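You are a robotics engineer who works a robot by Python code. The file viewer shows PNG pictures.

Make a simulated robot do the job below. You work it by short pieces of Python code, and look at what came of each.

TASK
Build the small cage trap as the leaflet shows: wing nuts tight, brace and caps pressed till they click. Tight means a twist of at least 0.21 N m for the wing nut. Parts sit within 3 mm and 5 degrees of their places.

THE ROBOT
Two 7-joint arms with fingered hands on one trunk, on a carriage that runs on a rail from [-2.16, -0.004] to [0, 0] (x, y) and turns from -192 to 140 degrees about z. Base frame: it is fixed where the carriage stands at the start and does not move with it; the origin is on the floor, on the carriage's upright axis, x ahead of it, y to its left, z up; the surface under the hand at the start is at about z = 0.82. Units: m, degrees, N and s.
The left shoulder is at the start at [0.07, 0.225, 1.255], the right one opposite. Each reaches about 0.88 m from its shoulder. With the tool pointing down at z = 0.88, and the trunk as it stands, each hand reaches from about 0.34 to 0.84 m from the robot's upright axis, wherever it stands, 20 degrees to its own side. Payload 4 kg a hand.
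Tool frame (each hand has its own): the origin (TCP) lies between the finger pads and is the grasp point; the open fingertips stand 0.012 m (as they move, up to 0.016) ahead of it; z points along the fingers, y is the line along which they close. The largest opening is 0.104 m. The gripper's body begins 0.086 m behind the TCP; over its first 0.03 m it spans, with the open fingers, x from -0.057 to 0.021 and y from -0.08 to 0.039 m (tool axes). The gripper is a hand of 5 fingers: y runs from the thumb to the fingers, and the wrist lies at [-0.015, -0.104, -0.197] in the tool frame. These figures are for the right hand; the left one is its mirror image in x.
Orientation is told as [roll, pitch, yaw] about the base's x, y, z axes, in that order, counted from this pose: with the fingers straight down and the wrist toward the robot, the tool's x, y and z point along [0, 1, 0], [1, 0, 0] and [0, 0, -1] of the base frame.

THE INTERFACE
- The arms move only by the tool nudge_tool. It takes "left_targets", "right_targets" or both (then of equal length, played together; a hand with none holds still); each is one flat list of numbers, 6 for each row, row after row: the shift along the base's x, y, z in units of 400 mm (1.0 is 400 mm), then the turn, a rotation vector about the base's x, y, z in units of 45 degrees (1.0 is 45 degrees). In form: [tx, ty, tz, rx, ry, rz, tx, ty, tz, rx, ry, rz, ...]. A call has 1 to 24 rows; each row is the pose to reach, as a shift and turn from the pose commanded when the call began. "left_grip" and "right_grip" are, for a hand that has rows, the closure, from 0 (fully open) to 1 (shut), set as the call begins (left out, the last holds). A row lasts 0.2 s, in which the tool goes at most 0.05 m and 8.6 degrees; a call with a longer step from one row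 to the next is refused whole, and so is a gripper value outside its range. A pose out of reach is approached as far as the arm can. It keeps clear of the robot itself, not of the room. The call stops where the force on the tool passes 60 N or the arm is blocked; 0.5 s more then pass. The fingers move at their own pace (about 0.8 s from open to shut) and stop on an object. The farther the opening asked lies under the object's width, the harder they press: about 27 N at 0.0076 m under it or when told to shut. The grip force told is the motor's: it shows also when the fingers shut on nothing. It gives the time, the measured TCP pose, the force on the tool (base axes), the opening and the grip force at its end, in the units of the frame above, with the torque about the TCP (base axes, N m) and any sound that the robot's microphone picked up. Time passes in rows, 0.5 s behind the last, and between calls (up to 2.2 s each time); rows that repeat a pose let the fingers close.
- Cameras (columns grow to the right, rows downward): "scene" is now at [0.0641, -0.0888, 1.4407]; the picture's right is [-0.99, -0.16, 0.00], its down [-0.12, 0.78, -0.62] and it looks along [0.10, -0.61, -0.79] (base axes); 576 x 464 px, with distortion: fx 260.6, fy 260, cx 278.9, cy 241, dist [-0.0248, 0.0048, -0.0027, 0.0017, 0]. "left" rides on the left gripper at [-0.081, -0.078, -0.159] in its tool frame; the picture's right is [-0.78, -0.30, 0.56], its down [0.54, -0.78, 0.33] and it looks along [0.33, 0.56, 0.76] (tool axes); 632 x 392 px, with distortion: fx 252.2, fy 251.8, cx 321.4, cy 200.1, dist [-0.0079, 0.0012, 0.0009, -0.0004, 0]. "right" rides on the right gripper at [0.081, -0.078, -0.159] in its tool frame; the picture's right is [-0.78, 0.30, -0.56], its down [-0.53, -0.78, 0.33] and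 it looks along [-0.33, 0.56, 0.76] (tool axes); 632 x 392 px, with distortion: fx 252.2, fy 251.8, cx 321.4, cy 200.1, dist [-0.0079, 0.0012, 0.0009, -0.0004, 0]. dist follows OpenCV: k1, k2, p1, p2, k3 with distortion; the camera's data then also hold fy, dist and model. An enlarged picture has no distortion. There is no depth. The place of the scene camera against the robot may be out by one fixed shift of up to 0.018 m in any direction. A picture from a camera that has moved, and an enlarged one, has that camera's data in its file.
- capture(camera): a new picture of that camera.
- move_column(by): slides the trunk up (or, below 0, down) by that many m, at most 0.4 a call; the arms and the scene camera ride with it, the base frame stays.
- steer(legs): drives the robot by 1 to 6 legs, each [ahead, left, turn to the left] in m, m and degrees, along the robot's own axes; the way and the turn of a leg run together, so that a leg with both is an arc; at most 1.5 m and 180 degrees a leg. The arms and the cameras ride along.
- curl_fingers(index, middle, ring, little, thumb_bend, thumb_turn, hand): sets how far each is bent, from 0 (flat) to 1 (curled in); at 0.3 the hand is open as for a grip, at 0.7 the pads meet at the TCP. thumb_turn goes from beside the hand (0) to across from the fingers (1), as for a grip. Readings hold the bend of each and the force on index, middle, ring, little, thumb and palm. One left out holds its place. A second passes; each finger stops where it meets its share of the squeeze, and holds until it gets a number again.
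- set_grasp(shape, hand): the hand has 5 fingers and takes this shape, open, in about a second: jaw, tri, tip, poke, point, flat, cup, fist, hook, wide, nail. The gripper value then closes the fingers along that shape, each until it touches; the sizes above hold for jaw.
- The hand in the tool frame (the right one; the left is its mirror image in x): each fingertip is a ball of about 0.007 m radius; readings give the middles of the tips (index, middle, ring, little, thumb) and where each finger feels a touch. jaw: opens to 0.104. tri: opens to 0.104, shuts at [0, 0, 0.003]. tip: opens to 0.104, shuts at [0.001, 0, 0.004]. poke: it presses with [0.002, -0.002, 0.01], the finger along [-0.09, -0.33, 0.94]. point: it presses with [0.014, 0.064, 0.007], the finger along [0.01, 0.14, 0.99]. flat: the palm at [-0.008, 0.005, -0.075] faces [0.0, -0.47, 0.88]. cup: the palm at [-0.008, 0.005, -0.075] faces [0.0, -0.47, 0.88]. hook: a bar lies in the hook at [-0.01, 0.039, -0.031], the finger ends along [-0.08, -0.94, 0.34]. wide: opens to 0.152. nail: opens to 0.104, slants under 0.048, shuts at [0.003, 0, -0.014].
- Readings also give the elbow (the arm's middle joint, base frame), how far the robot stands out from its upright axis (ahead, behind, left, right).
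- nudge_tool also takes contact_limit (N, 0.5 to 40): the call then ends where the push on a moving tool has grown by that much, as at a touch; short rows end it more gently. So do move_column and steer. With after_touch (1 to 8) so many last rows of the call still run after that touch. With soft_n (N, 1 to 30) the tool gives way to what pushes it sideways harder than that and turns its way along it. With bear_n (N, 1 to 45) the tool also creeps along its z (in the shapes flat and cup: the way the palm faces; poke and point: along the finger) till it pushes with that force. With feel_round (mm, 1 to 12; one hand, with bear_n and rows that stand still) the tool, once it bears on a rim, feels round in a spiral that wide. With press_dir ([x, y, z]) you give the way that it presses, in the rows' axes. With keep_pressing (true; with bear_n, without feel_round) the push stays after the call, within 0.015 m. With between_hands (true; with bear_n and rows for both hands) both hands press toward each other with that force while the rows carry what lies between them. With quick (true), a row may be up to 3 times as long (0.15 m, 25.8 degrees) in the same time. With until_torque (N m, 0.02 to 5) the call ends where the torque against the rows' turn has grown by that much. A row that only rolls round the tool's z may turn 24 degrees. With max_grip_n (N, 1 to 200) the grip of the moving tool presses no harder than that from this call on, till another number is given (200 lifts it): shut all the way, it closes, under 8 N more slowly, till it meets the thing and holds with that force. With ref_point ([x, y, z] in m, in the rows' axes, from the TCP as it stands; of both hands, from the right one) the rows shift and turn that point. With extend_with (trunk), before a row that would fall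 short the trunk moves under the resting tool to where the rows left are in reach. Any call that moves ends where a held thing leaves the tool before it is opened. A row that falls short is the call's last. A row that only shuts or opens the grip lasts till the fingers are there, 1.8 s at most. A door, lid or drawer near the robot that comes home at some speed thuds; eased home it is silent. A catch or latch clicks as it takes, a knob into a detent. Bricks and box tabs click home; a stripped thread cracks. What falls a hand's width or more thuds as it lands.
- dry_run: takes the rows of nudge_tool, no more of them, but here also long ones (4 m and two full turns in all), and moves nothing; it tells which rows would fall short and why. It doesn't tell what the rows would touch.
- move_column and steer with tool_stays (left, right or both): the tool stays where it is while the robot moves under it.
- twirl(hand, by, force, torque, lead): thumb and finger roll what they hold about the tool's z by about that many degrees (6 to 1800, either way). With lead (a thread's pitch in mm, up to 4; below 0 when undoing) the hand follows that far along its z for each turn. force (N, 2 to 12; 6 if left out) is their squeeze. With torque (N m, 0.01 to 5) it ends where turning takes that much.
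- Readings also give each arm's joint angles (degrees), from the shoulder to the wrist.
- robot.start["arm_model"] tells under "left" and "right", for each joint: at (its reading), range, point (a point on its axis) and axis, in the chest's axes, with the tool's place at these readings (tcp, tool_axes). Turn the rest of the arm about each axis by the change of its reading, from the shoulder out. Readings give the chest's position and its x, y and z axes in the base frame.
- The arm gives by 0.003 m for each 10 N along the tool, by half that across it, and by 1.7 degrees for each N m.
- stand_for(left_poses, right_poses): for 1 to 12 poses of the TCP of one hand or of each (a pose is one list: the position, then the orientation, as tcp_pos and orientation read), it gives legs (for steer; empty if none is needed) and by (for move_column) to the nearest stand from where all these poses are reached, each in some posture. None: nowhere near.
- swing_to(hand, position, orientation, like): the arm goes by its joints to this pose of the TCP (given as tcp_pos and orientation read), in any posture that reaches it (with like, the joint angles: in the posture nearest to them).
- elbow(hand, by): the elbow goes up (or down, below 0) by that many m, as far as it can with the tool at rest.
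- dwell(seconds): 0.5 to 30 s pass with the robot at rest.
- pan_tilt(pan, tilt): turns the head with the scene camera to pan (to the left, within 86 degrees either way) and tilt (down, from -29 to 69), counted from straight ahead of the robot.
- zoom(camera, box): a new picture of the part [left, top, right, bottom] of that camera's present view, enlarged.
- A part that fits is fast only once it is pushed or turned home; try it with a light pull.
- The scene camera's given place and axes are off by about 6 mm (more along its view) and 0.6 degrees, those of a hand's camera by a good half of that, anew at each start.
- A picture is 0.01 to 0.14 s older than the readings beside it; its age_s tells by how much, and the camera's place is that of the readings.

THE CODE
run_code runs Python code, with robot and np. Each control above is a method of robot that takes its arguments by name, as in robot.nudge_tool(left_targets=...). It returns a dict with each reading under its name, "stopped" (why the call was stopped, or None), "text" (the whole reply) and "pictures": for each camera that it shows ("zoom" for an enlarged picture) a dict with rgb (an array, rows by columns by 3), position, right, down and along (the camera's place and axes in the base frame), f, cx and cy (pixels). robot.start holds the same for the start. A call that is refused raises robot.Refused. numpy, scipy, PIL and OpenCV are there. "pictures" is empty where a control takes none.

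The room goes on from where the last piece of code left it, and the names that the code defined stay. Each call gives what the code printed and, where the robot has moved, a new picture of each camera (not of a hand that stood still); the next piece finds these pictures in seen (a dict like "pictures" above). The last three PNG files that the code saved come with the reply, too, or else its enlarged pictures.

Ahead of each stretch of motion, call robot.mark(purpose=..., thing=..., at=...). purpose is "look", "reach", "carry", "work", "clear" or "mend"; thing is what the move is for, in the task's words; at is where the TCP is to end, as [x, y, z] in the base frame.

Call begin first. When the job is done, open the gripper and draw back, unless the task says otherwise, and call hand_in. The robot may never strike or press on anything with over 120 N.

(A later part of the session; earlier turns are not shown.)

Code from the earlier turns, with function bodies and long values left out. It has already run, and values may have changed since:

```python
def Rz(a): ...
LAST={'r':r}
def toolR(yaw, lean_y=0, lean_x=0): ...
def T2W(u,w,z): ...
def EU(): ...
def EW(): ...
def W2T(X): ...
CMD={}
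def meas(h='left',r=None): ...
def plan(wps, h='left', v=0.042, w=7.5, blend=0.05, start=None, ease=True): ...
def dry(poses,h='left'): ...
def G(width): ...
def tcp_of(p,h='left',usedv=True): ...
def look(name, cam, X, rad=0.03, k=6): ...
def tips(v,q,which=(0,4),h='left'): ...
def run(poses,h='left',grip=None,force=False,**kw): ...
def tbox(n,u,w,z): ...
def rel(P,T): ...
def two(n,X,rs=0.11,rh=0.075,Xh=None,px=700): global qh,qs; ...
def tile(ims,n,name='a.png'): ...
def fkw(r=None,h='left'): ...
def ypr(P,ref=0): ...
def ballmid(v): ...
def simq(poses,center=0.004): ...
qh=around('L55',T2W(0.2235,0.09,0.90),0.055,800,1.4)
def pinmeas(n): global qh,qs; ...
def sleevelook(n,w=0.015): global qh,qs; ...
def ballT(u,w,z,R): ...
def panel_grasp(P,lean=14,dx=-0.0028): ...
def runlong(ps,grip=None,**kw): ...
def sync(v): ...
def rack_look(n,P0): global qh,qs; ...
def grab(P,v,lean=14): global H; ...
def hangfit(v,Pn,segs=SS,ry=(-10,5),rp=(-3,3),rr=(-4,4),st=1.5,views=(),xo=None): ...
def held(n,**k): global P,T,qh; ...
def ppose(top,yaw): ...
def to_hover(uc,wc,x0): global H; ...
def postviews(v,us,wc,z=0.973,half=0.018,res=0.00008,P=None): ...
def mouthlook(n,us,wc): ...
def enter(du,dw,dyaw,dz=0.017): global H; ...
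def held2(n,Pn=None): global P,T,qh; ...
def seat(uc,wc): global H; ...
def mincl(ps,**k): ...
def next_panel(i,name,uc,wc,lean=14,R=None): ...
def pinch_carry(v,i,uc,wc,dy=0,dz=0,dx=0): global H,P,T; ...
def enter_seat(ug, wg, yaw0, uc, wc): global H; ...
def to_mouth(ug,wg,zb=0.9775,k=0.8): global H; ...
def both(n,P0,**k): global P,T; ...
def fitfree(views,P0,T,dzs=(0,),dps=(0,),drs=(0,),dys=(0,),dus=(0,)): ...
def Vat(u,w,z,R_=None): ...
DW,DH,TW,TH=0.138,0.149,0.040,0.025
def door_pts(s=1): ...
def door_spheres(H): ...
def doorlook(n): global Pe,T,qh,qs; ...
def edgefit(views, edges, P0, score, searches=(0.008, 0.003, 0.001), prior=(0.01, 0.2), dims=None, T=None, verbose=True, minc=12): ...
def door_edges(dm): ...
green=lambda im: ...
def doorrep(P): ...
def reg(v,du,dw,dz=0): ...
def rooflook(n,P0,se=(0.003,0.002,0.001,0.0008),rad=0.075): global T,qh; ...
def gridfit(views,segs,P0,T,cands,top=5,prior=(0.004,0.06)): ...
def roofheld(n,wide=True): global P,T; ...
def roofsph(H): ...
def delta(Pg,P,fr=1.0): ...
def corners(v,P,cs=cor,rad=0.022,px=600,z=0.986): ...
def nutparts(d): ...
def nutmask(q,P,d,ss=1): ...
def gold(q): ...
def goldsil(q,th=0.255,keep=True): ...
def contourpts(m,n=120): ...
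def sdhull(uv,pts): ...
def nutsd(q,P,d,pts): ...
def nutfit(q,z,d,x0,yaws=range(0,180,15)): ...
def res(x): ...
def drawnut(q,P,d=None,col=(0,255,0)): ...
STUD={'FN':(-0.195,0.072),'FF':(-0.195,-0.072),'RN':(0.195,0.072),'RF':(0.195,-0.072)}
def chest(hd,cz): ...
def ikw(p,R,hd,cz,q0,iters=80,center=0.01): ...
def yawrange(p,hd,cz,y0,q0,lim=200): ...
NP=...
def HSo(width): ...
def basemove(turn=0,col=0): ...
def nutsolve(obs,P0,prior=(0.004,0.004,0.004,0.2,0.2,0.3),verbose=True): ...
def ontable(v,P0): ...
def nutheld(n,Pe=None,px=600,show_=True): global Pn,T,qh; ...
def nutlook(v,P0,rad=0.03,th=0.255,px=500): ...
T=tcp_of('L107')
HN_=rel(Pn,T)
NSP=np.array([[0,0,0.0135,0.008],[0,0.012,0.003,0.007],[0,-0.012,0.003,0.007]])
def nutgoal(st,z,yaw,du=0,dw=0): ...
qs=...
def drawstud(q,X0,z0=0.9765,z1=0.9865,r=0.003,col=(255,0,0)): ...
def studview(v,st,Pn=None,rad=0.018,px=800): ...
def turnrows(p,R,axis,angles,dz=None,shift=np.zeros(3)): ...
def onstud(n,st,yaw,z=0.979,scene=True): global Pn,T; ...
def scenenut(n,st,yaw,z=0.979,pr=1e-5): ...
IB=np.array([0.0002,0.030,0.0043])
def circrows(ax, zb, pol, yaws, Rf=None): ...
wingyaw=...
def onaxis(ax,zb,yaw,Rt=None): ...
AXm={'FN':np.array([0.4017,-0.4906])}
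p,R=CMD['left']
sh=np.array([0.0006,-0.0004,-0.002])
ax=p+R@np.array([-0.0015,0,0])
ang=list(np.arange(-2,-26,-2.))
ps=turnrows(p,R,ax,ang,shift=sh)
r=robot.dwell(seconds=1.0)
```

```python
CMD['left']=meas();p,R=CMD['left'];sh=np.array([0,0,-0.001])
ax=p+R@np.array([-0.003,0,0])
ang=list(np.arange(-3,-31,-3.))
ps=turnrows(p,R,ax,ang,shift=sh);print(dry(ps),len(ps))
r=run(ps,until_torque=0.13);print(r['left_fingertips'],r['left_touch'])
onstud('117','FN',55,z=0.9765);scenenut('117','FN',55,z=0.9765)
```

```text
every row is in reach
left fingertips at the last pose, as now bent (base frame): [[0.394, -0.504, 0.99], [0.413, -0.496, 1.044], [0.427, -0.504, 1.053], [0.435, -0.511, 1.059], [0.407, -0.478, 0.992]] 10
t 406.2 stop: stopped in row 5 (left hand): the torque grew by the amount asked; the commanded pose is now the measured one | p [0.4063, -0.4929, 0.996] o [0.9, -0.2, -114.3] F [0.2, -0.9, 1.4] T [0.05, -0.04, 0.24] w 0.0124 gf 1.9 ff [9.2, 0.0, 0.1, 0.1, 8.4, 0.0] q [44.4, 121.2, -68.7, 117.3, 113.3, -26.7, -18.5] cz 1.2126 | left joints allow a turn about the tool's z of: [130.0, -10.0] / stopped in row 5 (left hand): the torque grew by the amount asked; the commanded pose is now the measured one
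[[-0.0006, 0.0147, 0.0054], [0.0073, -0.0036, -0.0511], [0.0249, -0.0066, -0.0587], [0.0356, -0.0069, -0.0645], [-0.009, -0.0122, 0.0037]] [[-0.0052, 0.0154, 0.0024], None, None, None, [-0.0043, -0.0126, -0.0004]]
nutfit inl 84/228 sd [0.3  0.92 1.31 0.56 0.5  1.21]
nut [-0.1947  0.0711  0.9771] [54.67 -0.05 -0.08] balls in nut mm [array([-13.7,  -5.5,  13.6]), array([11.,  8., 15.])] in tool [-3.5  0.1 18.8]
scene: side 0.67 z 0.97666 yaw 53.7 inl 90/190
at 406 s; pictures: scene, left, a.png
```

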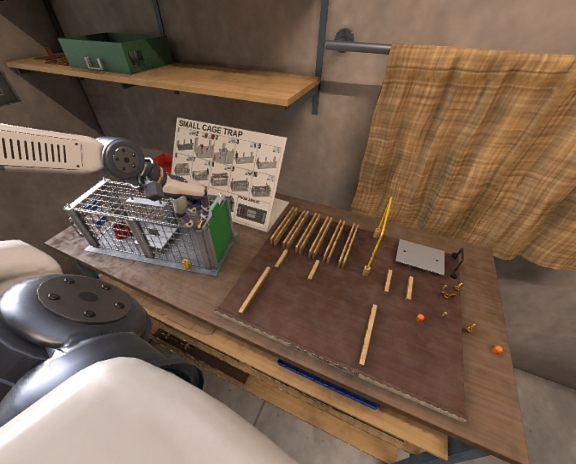

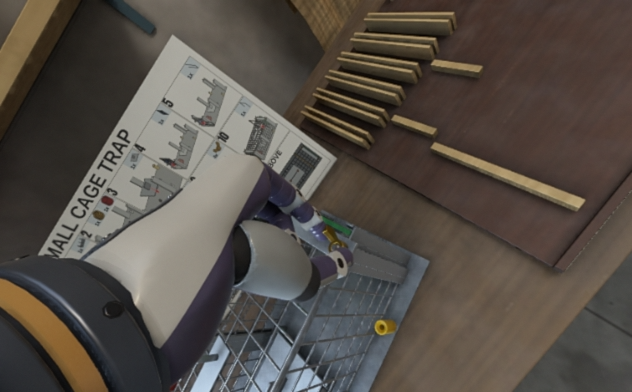

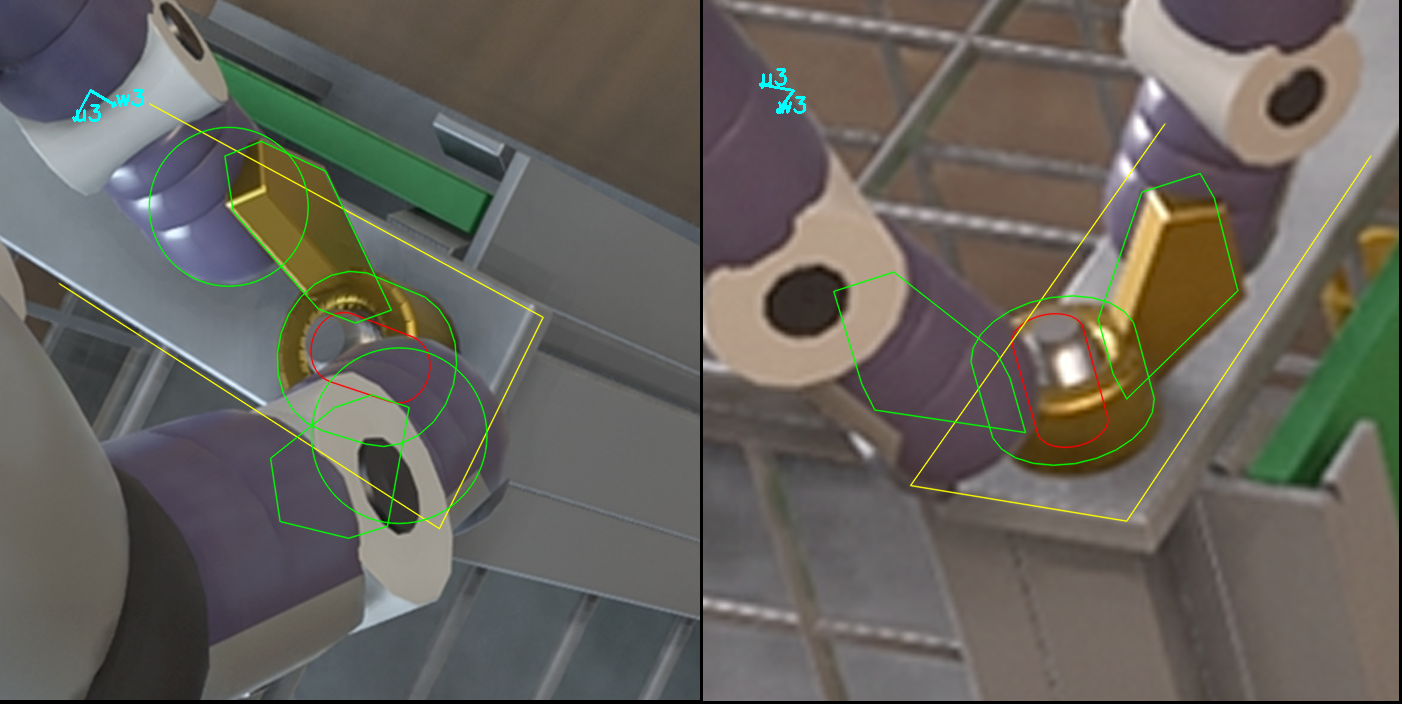

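```python
def nutbox(st):
    u,w=STUD[st];tbox('nut'+st,(u-0.014,u+0.014),(w-0.014,w+0.014),(0.977,0.996))
def leave(back=14):
    CMD['left']=meas();p,R=CMD['left'];ax=p+R@np.array([-0.002,0,0])
    return turnrows(p,R,ax,[back*0.55,back],dz=[0,0.003])
def hover(k,dz=0.028,zb=0.0135):
    R=toolR(NP[k][1]-180);return NP[k][0]+[0,0,zb+0.0035+dz],R
pre=leave();hv=hover(2)
ps=pre+plan([(pre[-1][0]+[-0.005,0,0.04],None,0.025),(np.array([0.12,-0.55,1.02]),toolR(-135)),(np.array([-0.13,-0.58,0.96]),toolR(-162)),(hv[0]+[0.005,0.005,0.02],hv[1]),(hv[0],hv[1],0.015)],start=pre[-1],blend=0.05,v=0.045)
print(len(ps),dry(ps),simq(ps)[-1])
if mincl(ps[3:],hs=HSo(0.046),top=5)>8 and dry(ps).startswith('every'):
    robot.mark(purpose='reach',thing='wing nut',at=list(map(float,hv[0])))
    runlong(ps,grip=G(0.046));nutbox('FN')
    two('118',NP[2][0]+[0,0,0.025],0.05,0.045);tips('L118',qh);Pn=ontable('L118',(NP[2][0],Rz(NP[2][1])));tile([qs['rgb'],drawnut(qh,Pn)],2,'a.png');print(tcp_of('L118')[0],fkw()[0])
```

```text
22 every row is in reach
left fingertips at the last pose, as now bent (base frame): [[-0.234, -0.667, 0.867], [-0.215, -0.672, 0.923], [-0.208, -0.688, 0.931], [-0.206, -0.699, 0.937], [-0.209, -0.653, 0.869]] [ 63.   4. -52.  44.  68. -62. -37.   0.]
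clear mm: [(30.5, 'tabp', 'itip', 0), (34.7, 'tray', 'itip', 18), (38.5, 'studFN', 'ttip', 0), (40.8, 'brace', 'lpip', 11), (42.7, 'table', 'itip', 18)] | rows 19 ik err 0.1883 q_end [-64. 145.  44.  99. 125. -14. -24.]
t 412.3 stop: None | p [-0.2193, -0.6656, 0.874] o [-0.1, -0.1, -169.8] F [0.1, -0.7, 0.7] T [0.01, 0.01, -0.01] w 0.0461 gf 0.0 ff [0.0, 0.0, 0.0, 0.0, 0.0, 0.0] q [66.2, 4.9, -60.1, 42.4, 76.0, -58.7, -37.9] cz 1.2135 | left joints allow a turn about the tool's z of: [10.0, -110.0]
   meas-cmd mm [-1.1 -1.1  1. ] deg [ 0.08  0.12 -0.4 ]
nutfit inl 178/220 sd [0.08 0.05 0.01 0.01 0.01 0.25]
nut [-0.2181 -0.6653  0.828 ] 10.33 balls in nut mm [array([-29.7,   0.4,  44.4]), array([30.7,  0.4, 44.2])]
[-0.2186 -0.6656  0.8755] [-0.2199 -0.666   0.8735]
at 412 s; pictures: scene, left, a.png
```

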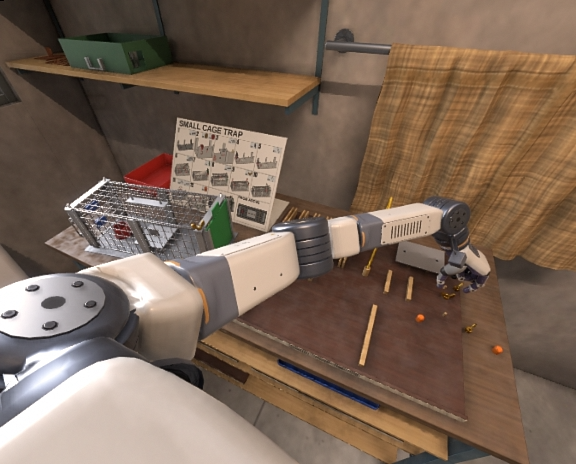

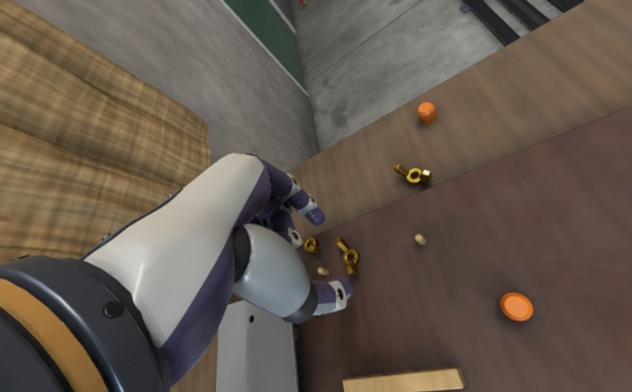

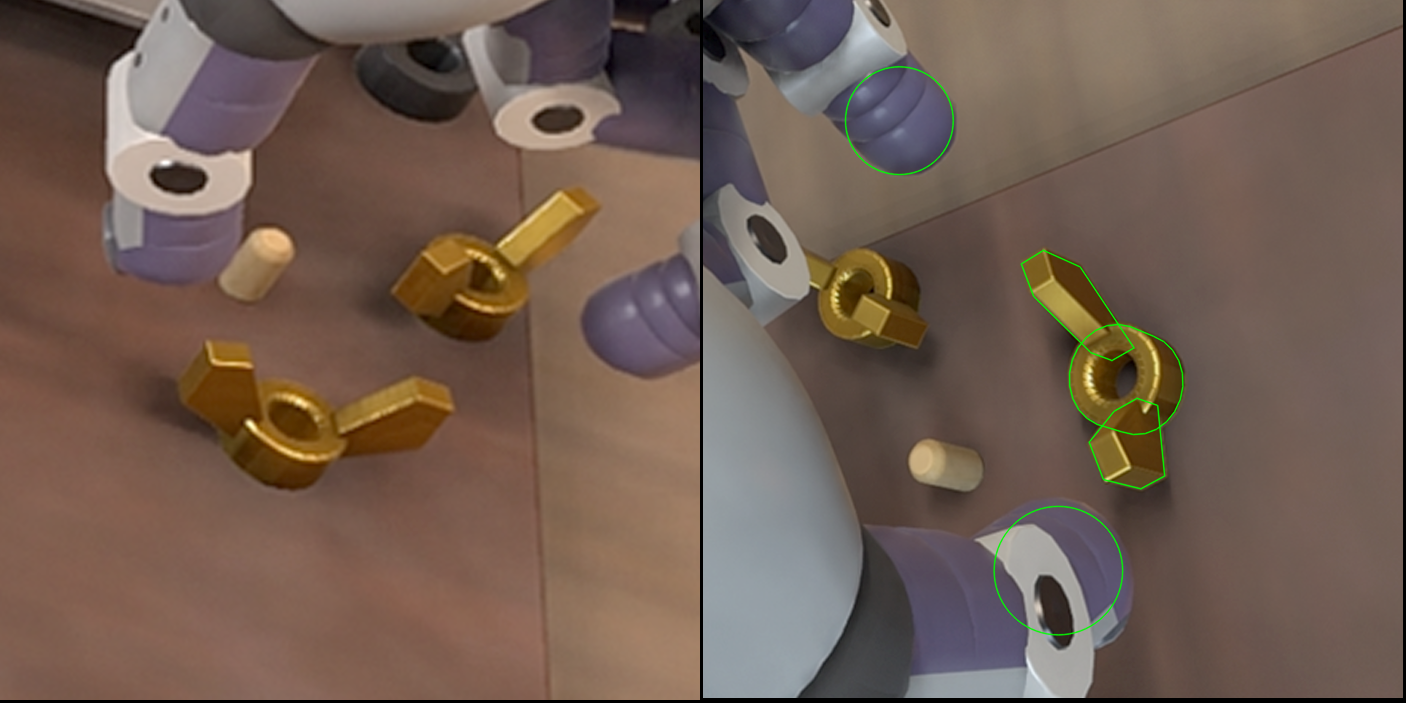

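```python
def picknut(k,n,v,Pn,zb=0.0138,tilt=0):
    global HN_,T
    sync(v);Rt=toolR(ypr(Pn)[0]%180-180,0,tilt);bm=np.array([0.0003,-0.0004,0.0035])
    tg=Pn[0]+[0,0,zb]-Rt@bm
    run(plan([(tg+[0,0,0.016],Rt,0.01),(tg,Rt,0.007)],blend=0.006))
    two(n,Pn[0]+[0,0,0.012],0.04,0.035);Pn=ontable('L'+n,Pn);b=Pn[1].T@(ballmid('L'+n)-Pn[0])*1000;print('mid',b)
    if abs(b[1])>1.6 or abs(b[2]-zb*1000)>2.2:
        tips('L'+n,qh);tile([qs['rgb'],drawnut(qh,Pn)],2,'a.png');return Pn,False
    p,R=CMD['left'];p=p-Pn[1][:,1]*b[1]/1000
    run([(p,R)]*4,grip=1.0,max_grip_n=8)
    two(n+'g',Pn[0]+[0,0,0.012],0.04,0.035);Pn=ontable('L'+n+'g',Pn);T=tcp_of('L'+n+'g');HN_=rel(Pn,T);print(HN_[0],LAST['r']['left_touch'])
    tips('L'+n+'g',qh);tile([qs['rgb'],drawnut(qh,Pn)],2,'a.png');return Pn,True
Pn,ok=picknut(2,'119','L118',Pn)
```

```text
t 413.9 stop: None | p [-0.2193, -0.6631, 0.8447] o [-0.2, 0.0, -170.3] F [0.5, -0.5, 0.0] T [0.02, 0.01, 0.01] w 0.0461 gf 0.1 ff [0.0, 0.1, 0.0, 0.0, 0.0, 0.0] q [64.2, 3.5, -59.5, 38.8, 76.2, -56.6, -41.9] cz 1.2135 | left joints allow a turn about the tool's z of: [10.0, -110.0]
   meas-cmd mm [-0.7  2.  -0.6] deg [ 0.2   0.03 -0.63]
nutfit inl 197/219 sd [0.07 0.05 0.01 0.01 0.01 0.27]
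nut [-0.2181 -0.6641  0.828 ] 10.83 balls in nut mm [array([-29. ,   1.8,  12.7]), array([31.3,  0.8, 12.5])]
mid [ 1.1474  1.2959 12.5978]
t 415.2 stop: None | p [-0.218, -0.6643, 0.8441] o [-0.2, 0.0, -170.3] F [0.8, -0.1, 0.1] T [0.0, -0.03, 0.0] w 0.0283 gf 8.3 ff [6.2, 0.0, 0.0, 0.0, 6.2, 0.0] q [64.2, 3.4, -59.4, 38.3, 76.3, -56.5, -42.3] cz 1.2135 | left joints allow a turn about the tool's z of: [10.0, -110.0]
   meas-cmd mm [ 0.3  2.1 -1.2] deg [ 0.2   0.03 -0.63]
nutfit inl 138/188 sd [0.1  0.06 0.01 0.01 0.01 0.39]
nut [-0.2173 -0.6646  0.828 ] 10.21 balls in nut mm [array([-19.6,   1.2,  11.7]), array([22.5,  0.5, 12.9])]
[ 0.0007 -0.0008  0.0158] [[-0.0003, 0.016, 0.0031], None, None, None, [-0.0001, -0.0166, 0.0031]]
at 415 s; pictures: scene, left, a.png
```

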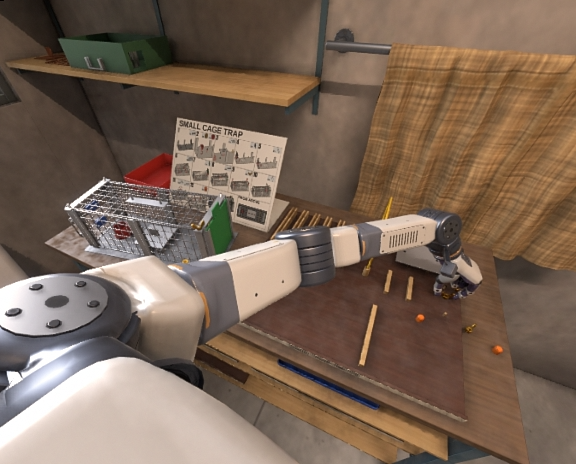

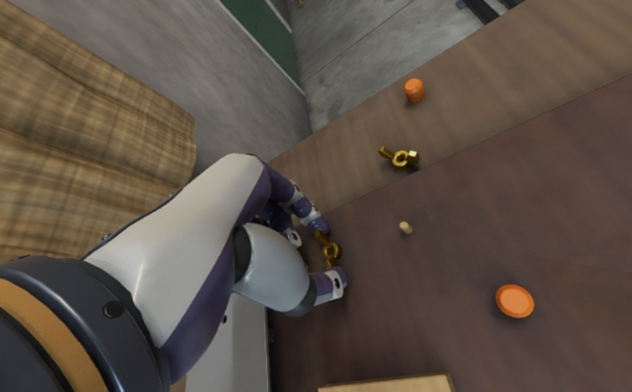

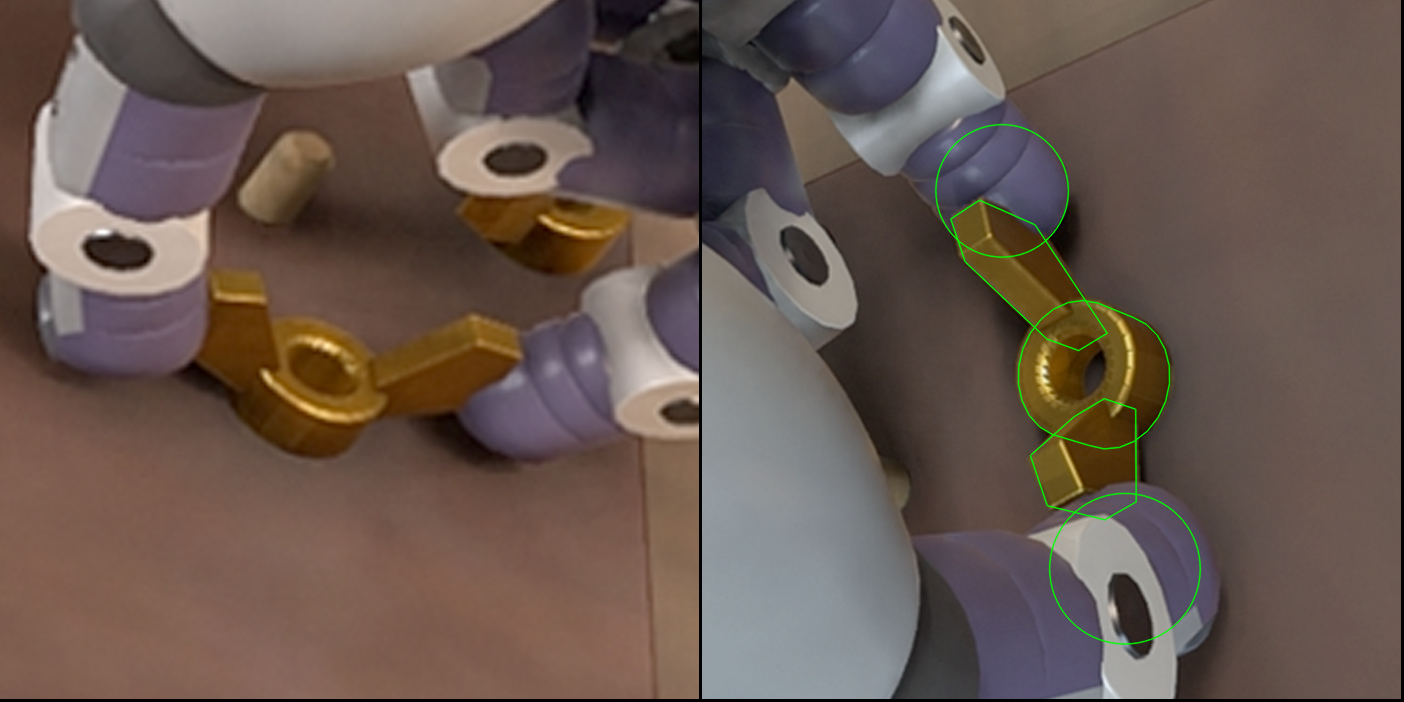

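```python
def overstud(n,st):
    nutheld(n,show_=False);print('nut trap',W2T(Pn[0]),'stud',STUD[st])
    look('S'+n,'scene',T2W(*STUD[st],0.995),0.04,6)
    q1=studview('L'+n,st,Pn,0.02);q2=studview('S'+n,st,Pn,0.024);tile([q1['rgb'],q2['rgb']],2,'a.png')
HN_=(np.array([0.0008,-0.0003,0.0163]),HN_[1])
sync('L119g');p,R=CMD['left'];tg=nutgoal('FF',0.9965,-105)
ps=plan([(p+[0.004,0.004,0.05],None,0.025),(np.array([-0.12,-0.62,1.0]),toolR(-160)),(np.array([0.02,-0.61,1.05]),toolR(-145)),(tg[0]+[-0.03,0,0.03],toolR(-108)),(tg[0],tg[1],0.013)],w=8.3,blend=0.05,v=0.045)
print(len(ps),dry(ps));print(simq(ps)[::4])
if mincl(ps[:-1],extra=NSP,hs=HSo(0.029),top=5,skip=('tray','table'))>4 and dry(ps).startswith('every'):
    robot.mark(purpose='carry',thing='wing nut',at=list(map(float,tg[0])))
    runlong(ps);overstud('120','FF')
```

```text
22 every row is in reach
left fingertips at the last pose, as now bent (base frame): [[0.425, -0.65, 1.008], [0.439, -0.631, 1.062], [0.456, -0.632, 1.07], [0.467, -0.634, 1.076], [0.436, -0.61, 1.009]]
[[ 65.   5. -60.  42.  75. -57. -38.   0.]
 [ 67.  24. -60.  77.  71. -68. -12.   0.]
 [ 66.  48. -53. 102.  73. -74.   7.   0.]
 [ 59.  73. -48. 108.  80. -68.   9.   0.]
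 [ 51.  93. -48. 100.  91. -56.   2.   0.]
 [ 49.  97. -54.  92.  96. -48.  -3.   0.]]
clear mm: [(4.8, 'studFF', 'part', 20), (17.8, 'roofp', 'part', 20), (20.8, 'postFF', 'part', 20), (23.4, 'doorp', 'part', 20), (24.5, 'side1', 'part', 20)] | rows 21 ik err 0.0000 q_end [ 49.  97. -54.  92.  96. -48.  -3.]
t 420.7 stop: None | p [0.4292, -0.6316, 1.0107] o [0.0, 0.1, -105.7] F [0.4, -0.4, 0.1] T [-0.02, -0.02, -0.01] w 0.029 gf 8.0 ff [7.4, 0.1, 0.1, 0.0, 7.4, 0.1] q [45.8, 97.3, -51.8, 91.6, 97.4, -47.2, -4.0] cz 1.2113 | left joints allow a turn about the tool's z of: [100.0, -190.0]
   meas-cmd mm [-1.6 -0.2 -2.1] deg [ 0.1  -0.03 -0.7 ]
nutfit inl 152/187 sd [0.27 0.5  0.8  0.8  0.55 0.6 ]
nut [ 0.4304 -0.6317  0.9959] [73.92 -0.54 -0.29] balls in nut mm [array([-19.8,   0.9,  10.4]), array([20.9,  0.9, 12.6])] in tool [ 0.8 -1.  14.5]
nut trap [-0.1963 -0.0721  0.9959] stud (-0.195, -0.072)
at 421 s; pictures: scene, left, a.png
```

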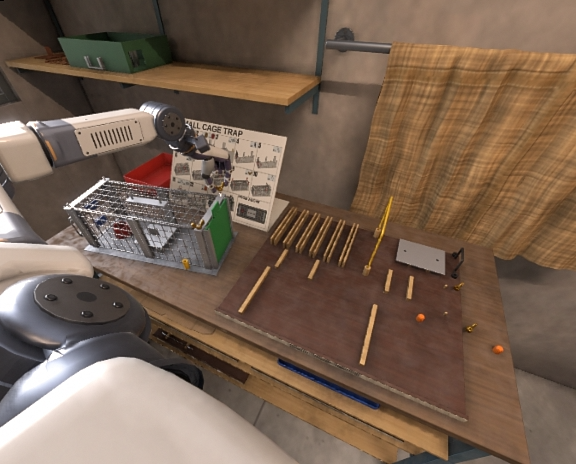

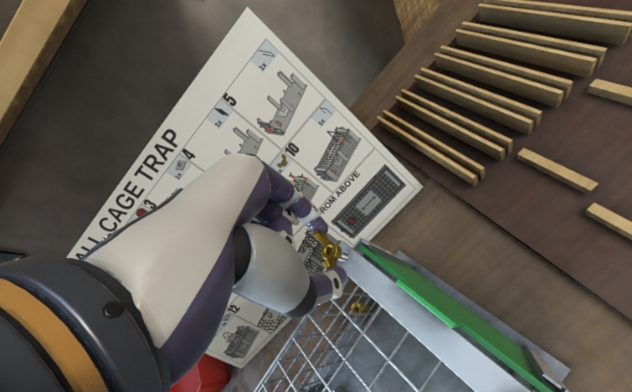

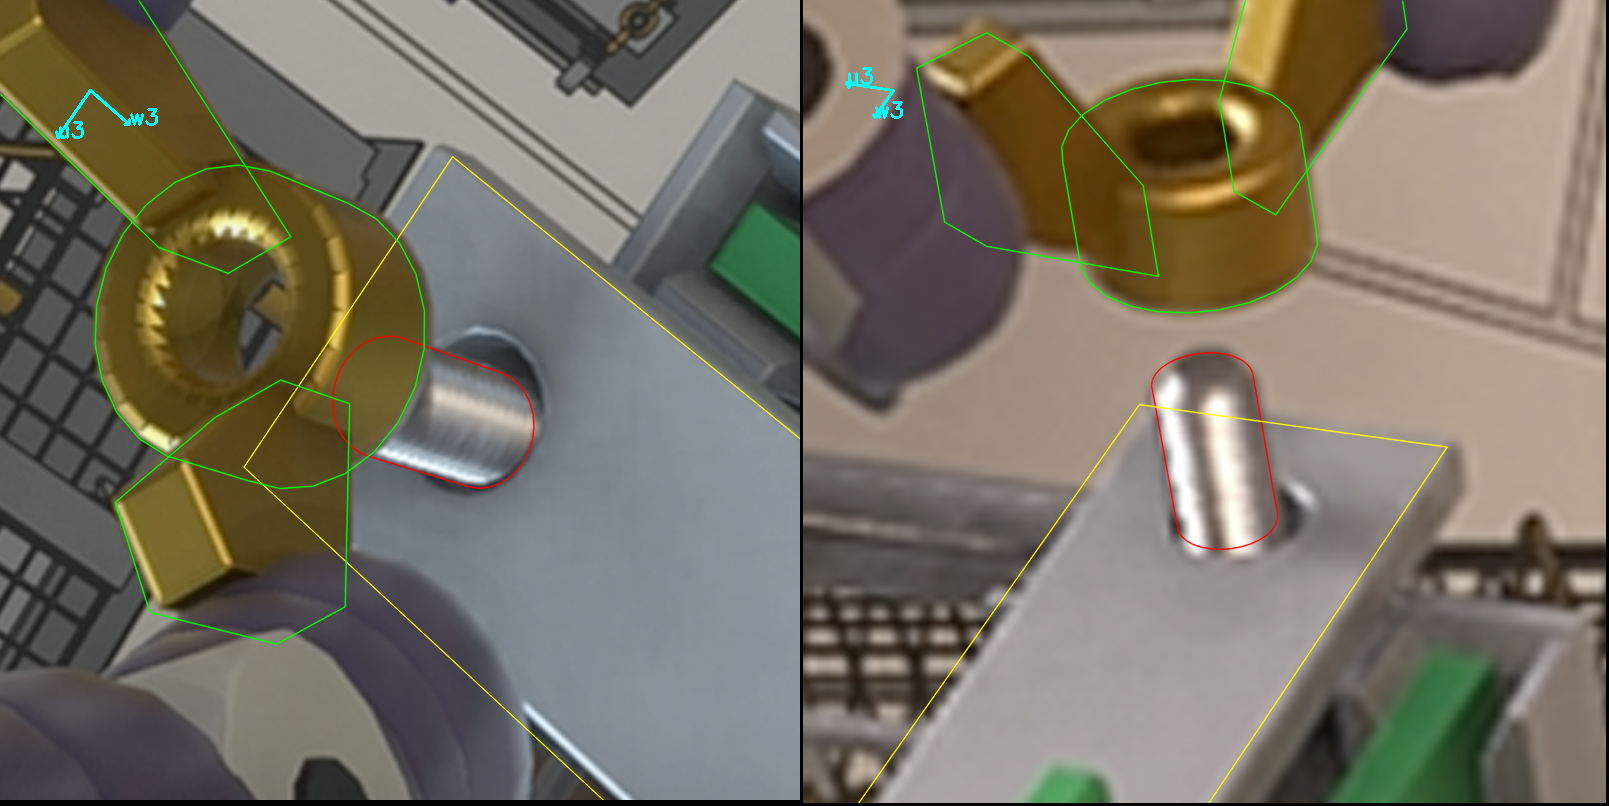

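```python
def lowernut(n,st,du,dw,zt=0.9795):
    p,R=CMD['left'];p1=p+du*EU()+dw*EW();D=Pn[0][2]-zt;m0=meas()[0]
    ps=[(p1+[0,0,-dz],R) for dz in np.r_[0.002,0.005,np.linspace(0.008,D,5)]]
    r=run(ps,contact_limit=2.5)
    onstud(n,st,ypr(Pn)[0],z=0.98);return r
r=lowernut('121','FF',0.001,0.0001)
```

```text
t 423.1 stop: stopped in row 7 (left hand): the force on the tool changed by as much as was asked; the commanded pose now lies on the row's line, as far along as the tool got | p [0.4301, -0.6313, 0.9959] o [0.0, 0.1, -105.7] F [1.1, 0.2, -0.8] T [-0.05, 0.01, 0.01] w 0.029 gf 8.3 ff [7.6, 0.0, 0.0, 0.0, 7.1, 0.1] q [44.8, 97.1, -53.4, 91.4, 97.5, -44.6, -4.4] cz 1.2113 | left joints allow a turn about the tool's z of: [100.0, -190.0] / stopped in row 7 (left hand): the force on the tool changed by as much as was asked; the commanded pose now lies on the row's line, as far along as the tool got
nutfit inl 161/192 sd [0.27 0.46 0.76 0.45 0.4  0.46]
nut [-0.1947 -0.0729  0.9807] [73.49  0.13  0.11] balls in nut mm [array([-20.6,   1.1,  10.2]), array([22.2,  0.8, 13.2])] in tool [ 1.6 -0.5 14.8]
at 423 s; pictures: scene, left, a.png
```

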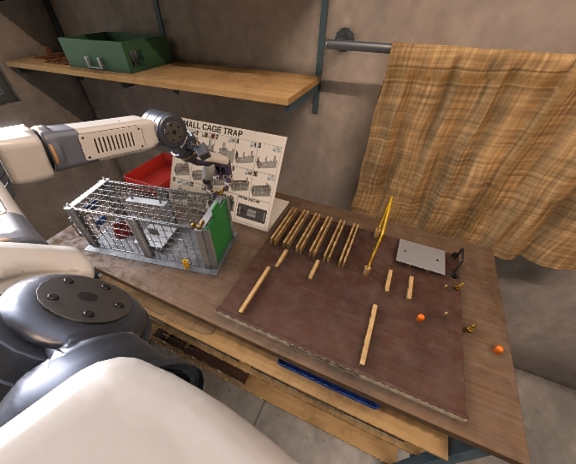

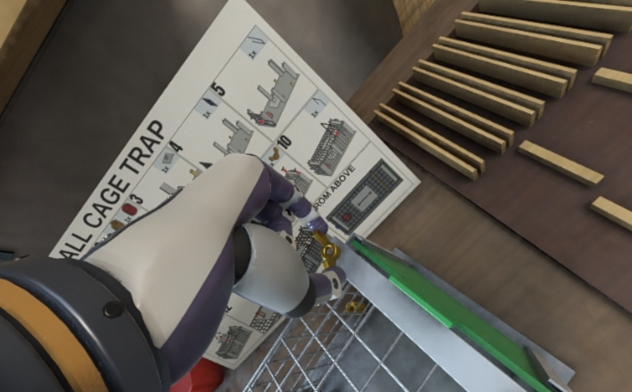

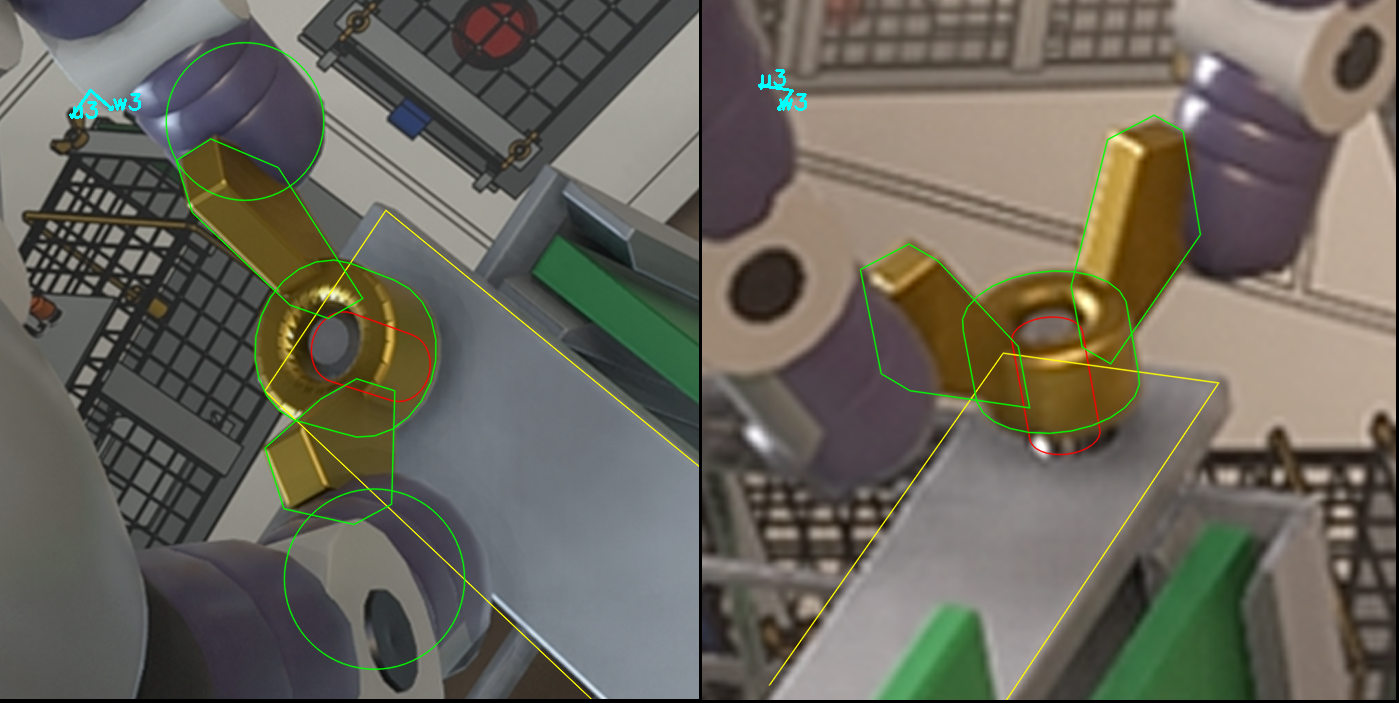

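```python
def startthread(deg):
    CMD['left']=meas();p,R=CMD['left'];h=rel(Pn,T)[0];ax=p+R@np.array([h[0]*0.8,h[1],0])
    n=int(np.ceil(deg/11));ps=turnrows(p,R,ax,[-4]+list(np.linspace(-4,-deg,n+1)[1:]))
    robot.mark(purpose='work',thing='wing nut',at=list(map(float,ps[-1][0])))
    return run(ps,bear_n=2,until_torque=0.14)
def spin1(ax,yaw_end,Rf=None,zb=0.991,nrows=20,step=42,rho=0.0162):
    global TH
    CMD['left']=meas();y0=LAST['r']['left_orientation'][2];y0=y0-360 if y0>100 else y0
    pol=[(0.030,y0),(0.029,y0-10),(0.024,y0-40),(0.019,y0-75)]+[(rho,y0-115-step*i) for i in range(nrows)]
    yaws=np.r_[[y0]*2,np.linspace(y0,yaw_end,10),[yaw_end]*20][:len(pol)]
    ps=circrows(ax,zb,pol,yaws,Rf);TH=pol[-1][1];return ps
ST='FF';AXm['FF']=np.array([0.4317,-0.6313])
r=startthread(45)
ps=spin1(AXm[ST],-150);print(dry(ps))
if mincl(ps,hs=HSo(0.046),skip=('studFF',),top=5)>3:
    r=run(ps,grip=G(0.046),contact_limit=5)
    p,R=meas();b=p+R@IB-np.r_[AXm[ST],0];print('ball radius',np.hypot(*b[:2]),np.degrees(np.arctan2(b[1],b[0])),TH%360,b[2])
    onstud('122',ST,wingyaw());scenenut('122',ST,ypr(Pn)[0])
```

```text
t 424.7 stop: None | p [0.4308, -0.6305, 0.9937] o [0.2, -0.4, -150.8] F [1.6, -0.3, 2.2] T [0.03, -0.02, 0.03] w 0.0286 gf 8.1 ff [7.3, 0.0, 0.1, 0.1, 7.8, 0.0] q [50.8, 84.9, -49.8, 68.2, 120.7, -73.0, -67.1] cz 1.2113 | left joints allow a turn about the tool's z of: [50.0, -240.0]
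every row is in reach
left fingertips at the last pose, as now bent (base frame): [[0.456, -0.622, 0.991], [0.479, -0.618, 1.054], [0.49, -0.631, 1.061], [0.497, -0.641, 1.065], [0.492, -0.601, 0.992]]
clear mm: [(8.0, 'roofp', 'ttip', 0), (11.0, 'postFF', 'itip', 23), (12.0, 'doorp', 'itip', 3), (13.0, 'side1', 'itip', 23), (28.7, 'tabp', 'itip', 3)] | rows 24 ik err 0.0000 q_end [ 45.  88. -47.  64. 124. -75. -73.]
t 428.4 stop: stopped in row 8 (left hand): the force on the tool changed by as much as was asked; the commanded pose now lies on the row's line, as far along as the tool got | p [0.4687, -0.6074, 0.9948] o [-0.4, 0.1, -150.7] F [-0.3, 1.0, -0.4] T [-0.01, -0.04, 0.01] w 0.0462 gf 0.0 ff [0.1, 0.1, 0.1, 0.1, 0.1, 0.0] q [47.8, 89.0, -50.4, 66.0, 125.7, -74.5, -72.6] cz 1.2113 | left joints allow a turn about the tool's z of: [50.0, -150.0] / stopped in row 8 (left hand): the force on the tool changed by as much as was asked; the commanded pose now lies on the row's line, as far along as the tool got
ball radius 0.014203935214464773 39.70511398016654 16.200000000000045 0.9904463552361702
nutfit inl 58/222 sd [0.42 0.78 0.97 0.54 0.53 1.26]
nut [-0.1971 -0.0738  0.9797] [-5.06 -0.18 -0.12] balls in nut mm [array([ 9.6, 12. , 12. ]), array([61.4, 46.6, 13.3])] in tool [ 4.3 45.4 15.3]
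scene: side 0.29 z 0.98080 yaw -6.5 inl 101/159
at 428 s; pictures: scene, left, a.png
```

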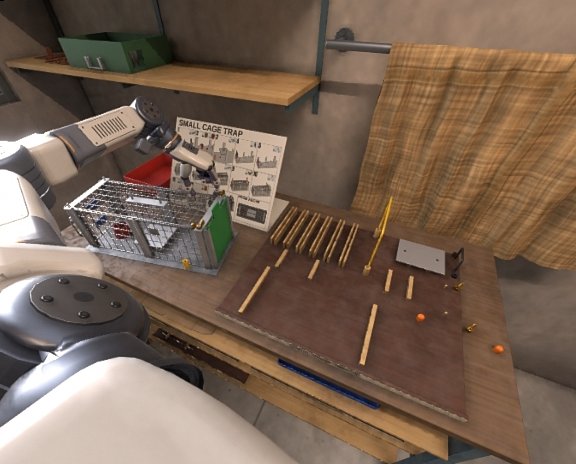

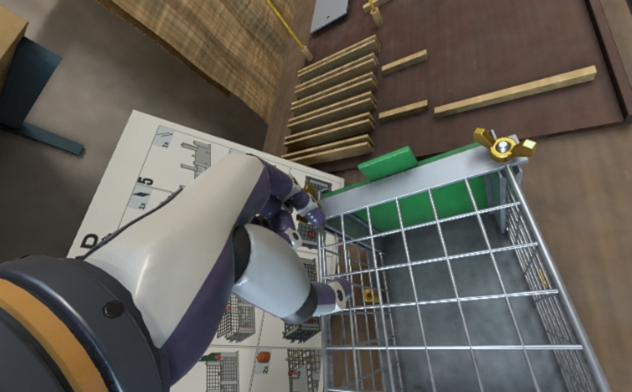

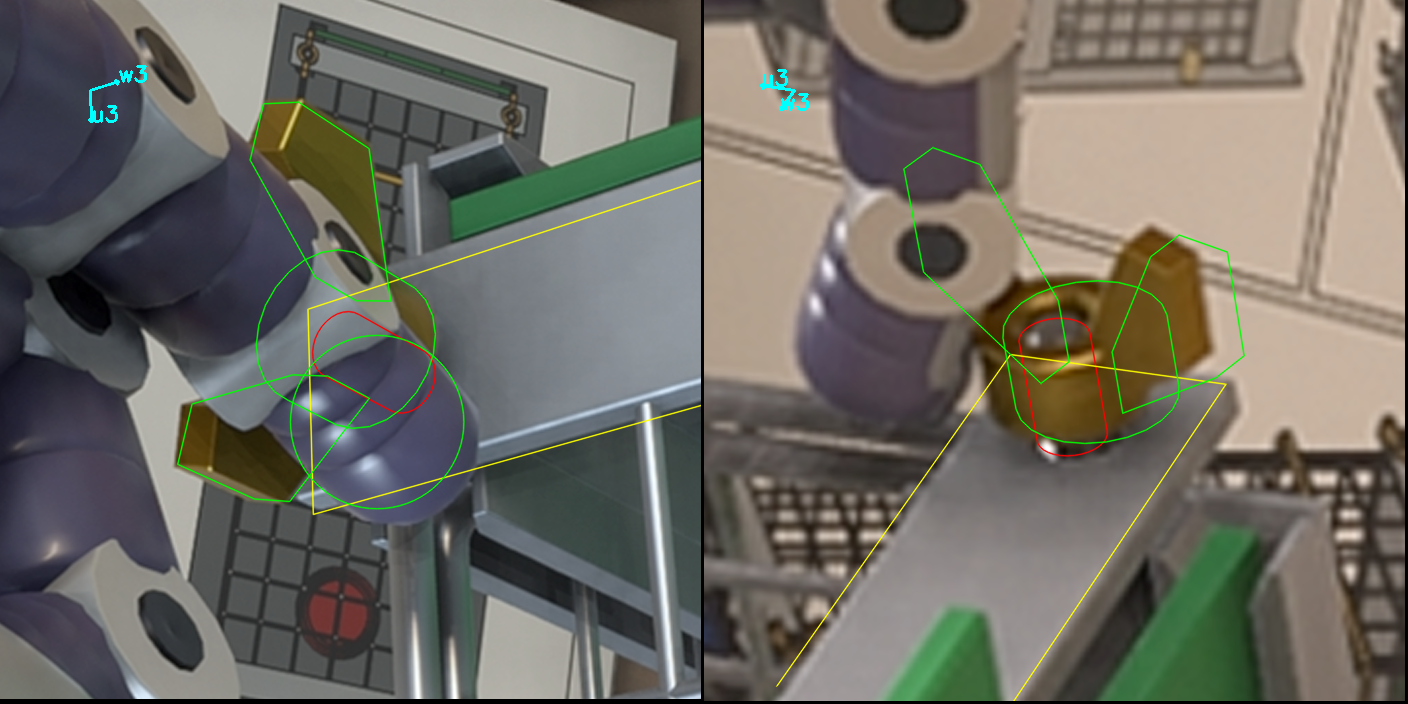

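```python
def ballpol(ax):
    p,R=meas();b=p+R@IB-np.r_[ax,0];return np.hypot(*b[:2]),np.degrees(np.arctan2(b[1],b[0])),b[2]
def spin(ax,yaw,nrows=24,step=42,rho=0.0165,zb=0.991,Rf=None,lim=5,fresh=True):
    global TH
    if fresh:CMD['left']=meas();TH=ballpol(ax)[1]
    pol=[(rho,TH-step*(i+0.6)) for i in range(nrows)];TH=pol[-1][1]
    ps=circrows(ax,zb,pol,[yaw]*nrows,Rf);r=run(ps,contact_limit=lim);print('ball',ballpol(ax),TH%360);return r
r=spin(AXm[ST],-150.7)
onstud('123',ST,wingyaw());scenenut('123',ST,ypr(Pn)[0])
```

```text
t 429.8 stop: stopped in row 3 (left hand): the force on the tool changed by as much as was asked; the commanded pose now lies on the row's line, as far along as the tool got | p [0.4736, -0.6176, 0.9957] o [0.0, -0.1, -151.2] F [0.2, 1.5, 0.3] T [-0.01, -0.02, 0.02] w 0.0475 gf 0.1 ff [0.0, 0.1, 0.0, 0.0, 0.0, 0.1] q [49.1, 86.3, -48.8, 62.2, 123.1, -76.9, -73.5] cz 1.2112 | left joints allow a turn about the tool's z of: [50.0, -160.0] / stopped in row 3 (left hand): the force on the tool changed by as much as was asked; the commanded pose now lies on the row's line, as far along as the tool got
ball (np.float64(0.015728219858414876), np.float64(-3.395187997723759), np.float64(0.9914523664002498)) 128.50511398016647
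nutfit inl 115/206 sd [0.43 0.67 0.94 0.48 0.49 0.89]
nut [-0.195  -0.0726  0.9801] [-65.54   0.08  -0.01] balls in nut mm [array([ 6.7, 15.2, 12.2]), array([ 1.4, 76.4, 13.6])] in tool [-7.  44.4 15.8]
scene: side 0.18 z 0.98066 yaw -64.7 inl 83/205
at 430 s; pictures: scene, left, a.png
```

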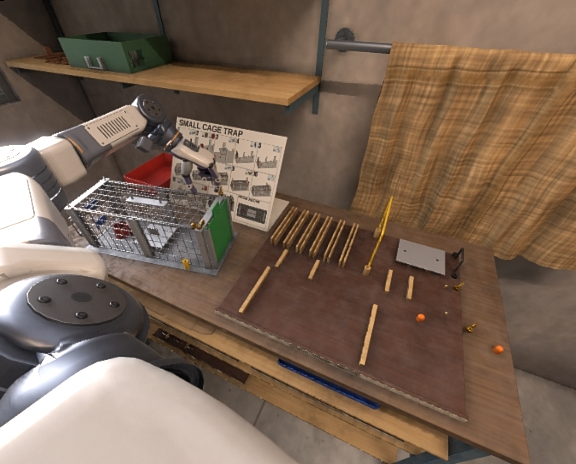

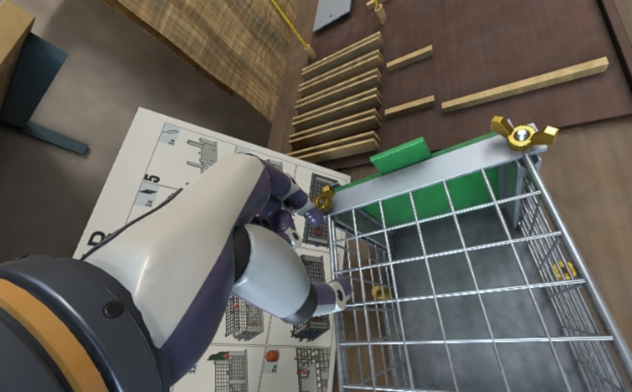

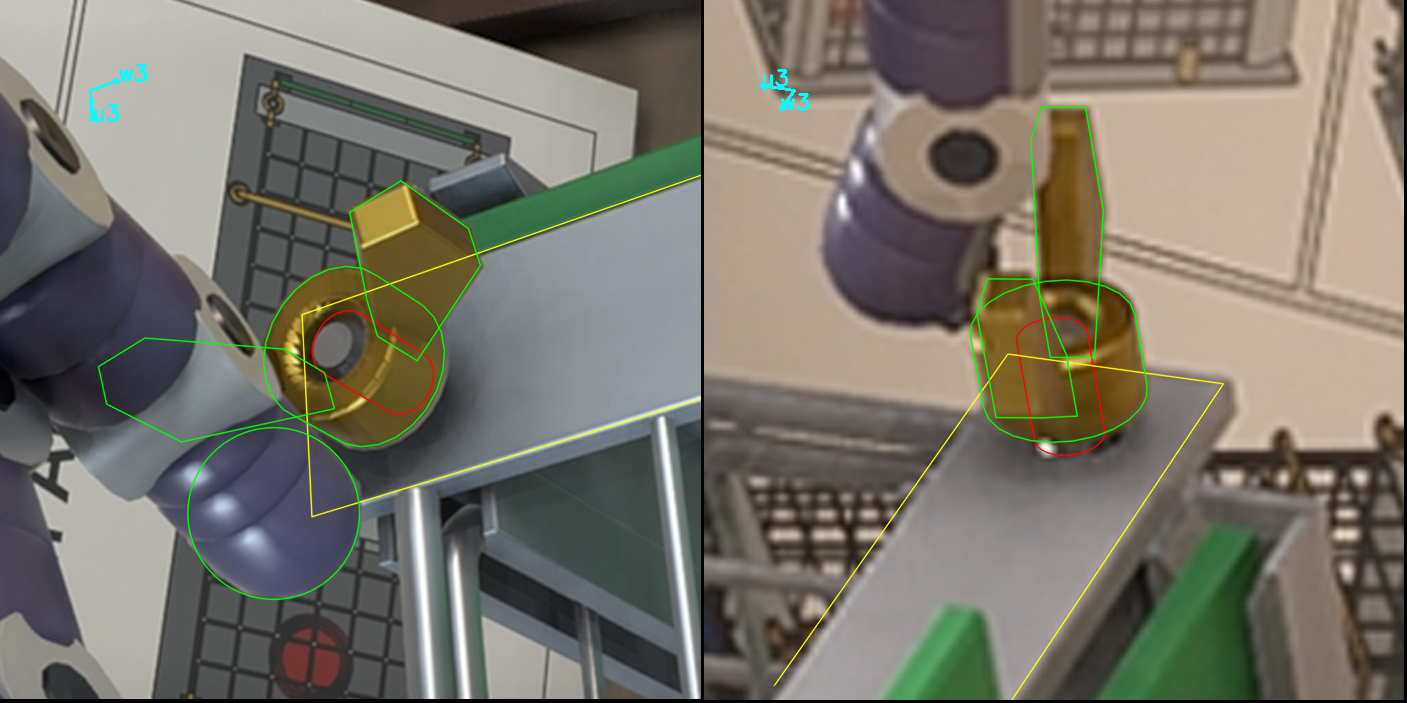

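```python
def circrows(ax,zb,pol,yaws,Rf=None):
    out=[]
    for (rho,th),y in zip(pol,yaws):
        R=toolR(y) if Rf is None else Rf(y);b=np.array([ax[0]+rho*np.cos(np.radians(th)),ax[1]+rho*np.sin(np.radians(th)),zb]);out.append((b-R@(IB+[0,0.0022,0]),R))
    return out
r=spin(AXm[ST],-151.2,zb=0.9937,rho=0.017,lim=5.5)
onstud('124',ST,wingyaw());scenenut('124',ST,ypr(Pn)[0])
```

```text
t 441.9 stop: None | p [0.4603, -0.5983, 0.9987] o [-0.1, 0.1, -151.0] F [-2.0, 0.9, 0.2] T [-0.02, -0.03, -0.03] w 0.0458 gf 0.0 ff [1.8, 0.0, 0.0, 0.0, 0.0, 0.1] q [43.8, 91.5, -48.5, 70.2, 127.6, -72.1, -71.8] cz 1.2113 | left joints allow a turn about the tool's z of: [50.0, -240.0]
   meas-cmd mm [-0.9  0.4  0.7] deg [ 0.14 -0.04  0.2 ]
ball (np.float64(0.01845587488908875), np.float64(82.33601140417117), np.float64(0.9943473041824173)) 85.40481200227623
nutfit inl 69/150 sd [0.42 1.15 1.35 0.56 0.53 0.49]
nut [-0.1947 -0.0709  0.9782] [63.09 -0.01 -0.11] balls in nut mm [array([19.9,  6.3, 16.6]), array([ 68.7, -28.3,  18.4])] in tool [15.6 41.1 20.2]
scene: side 0.14 z 0.97794 yaw 60.7 inl 120/233
at 442 s; pictures: scene, left, a.png
```

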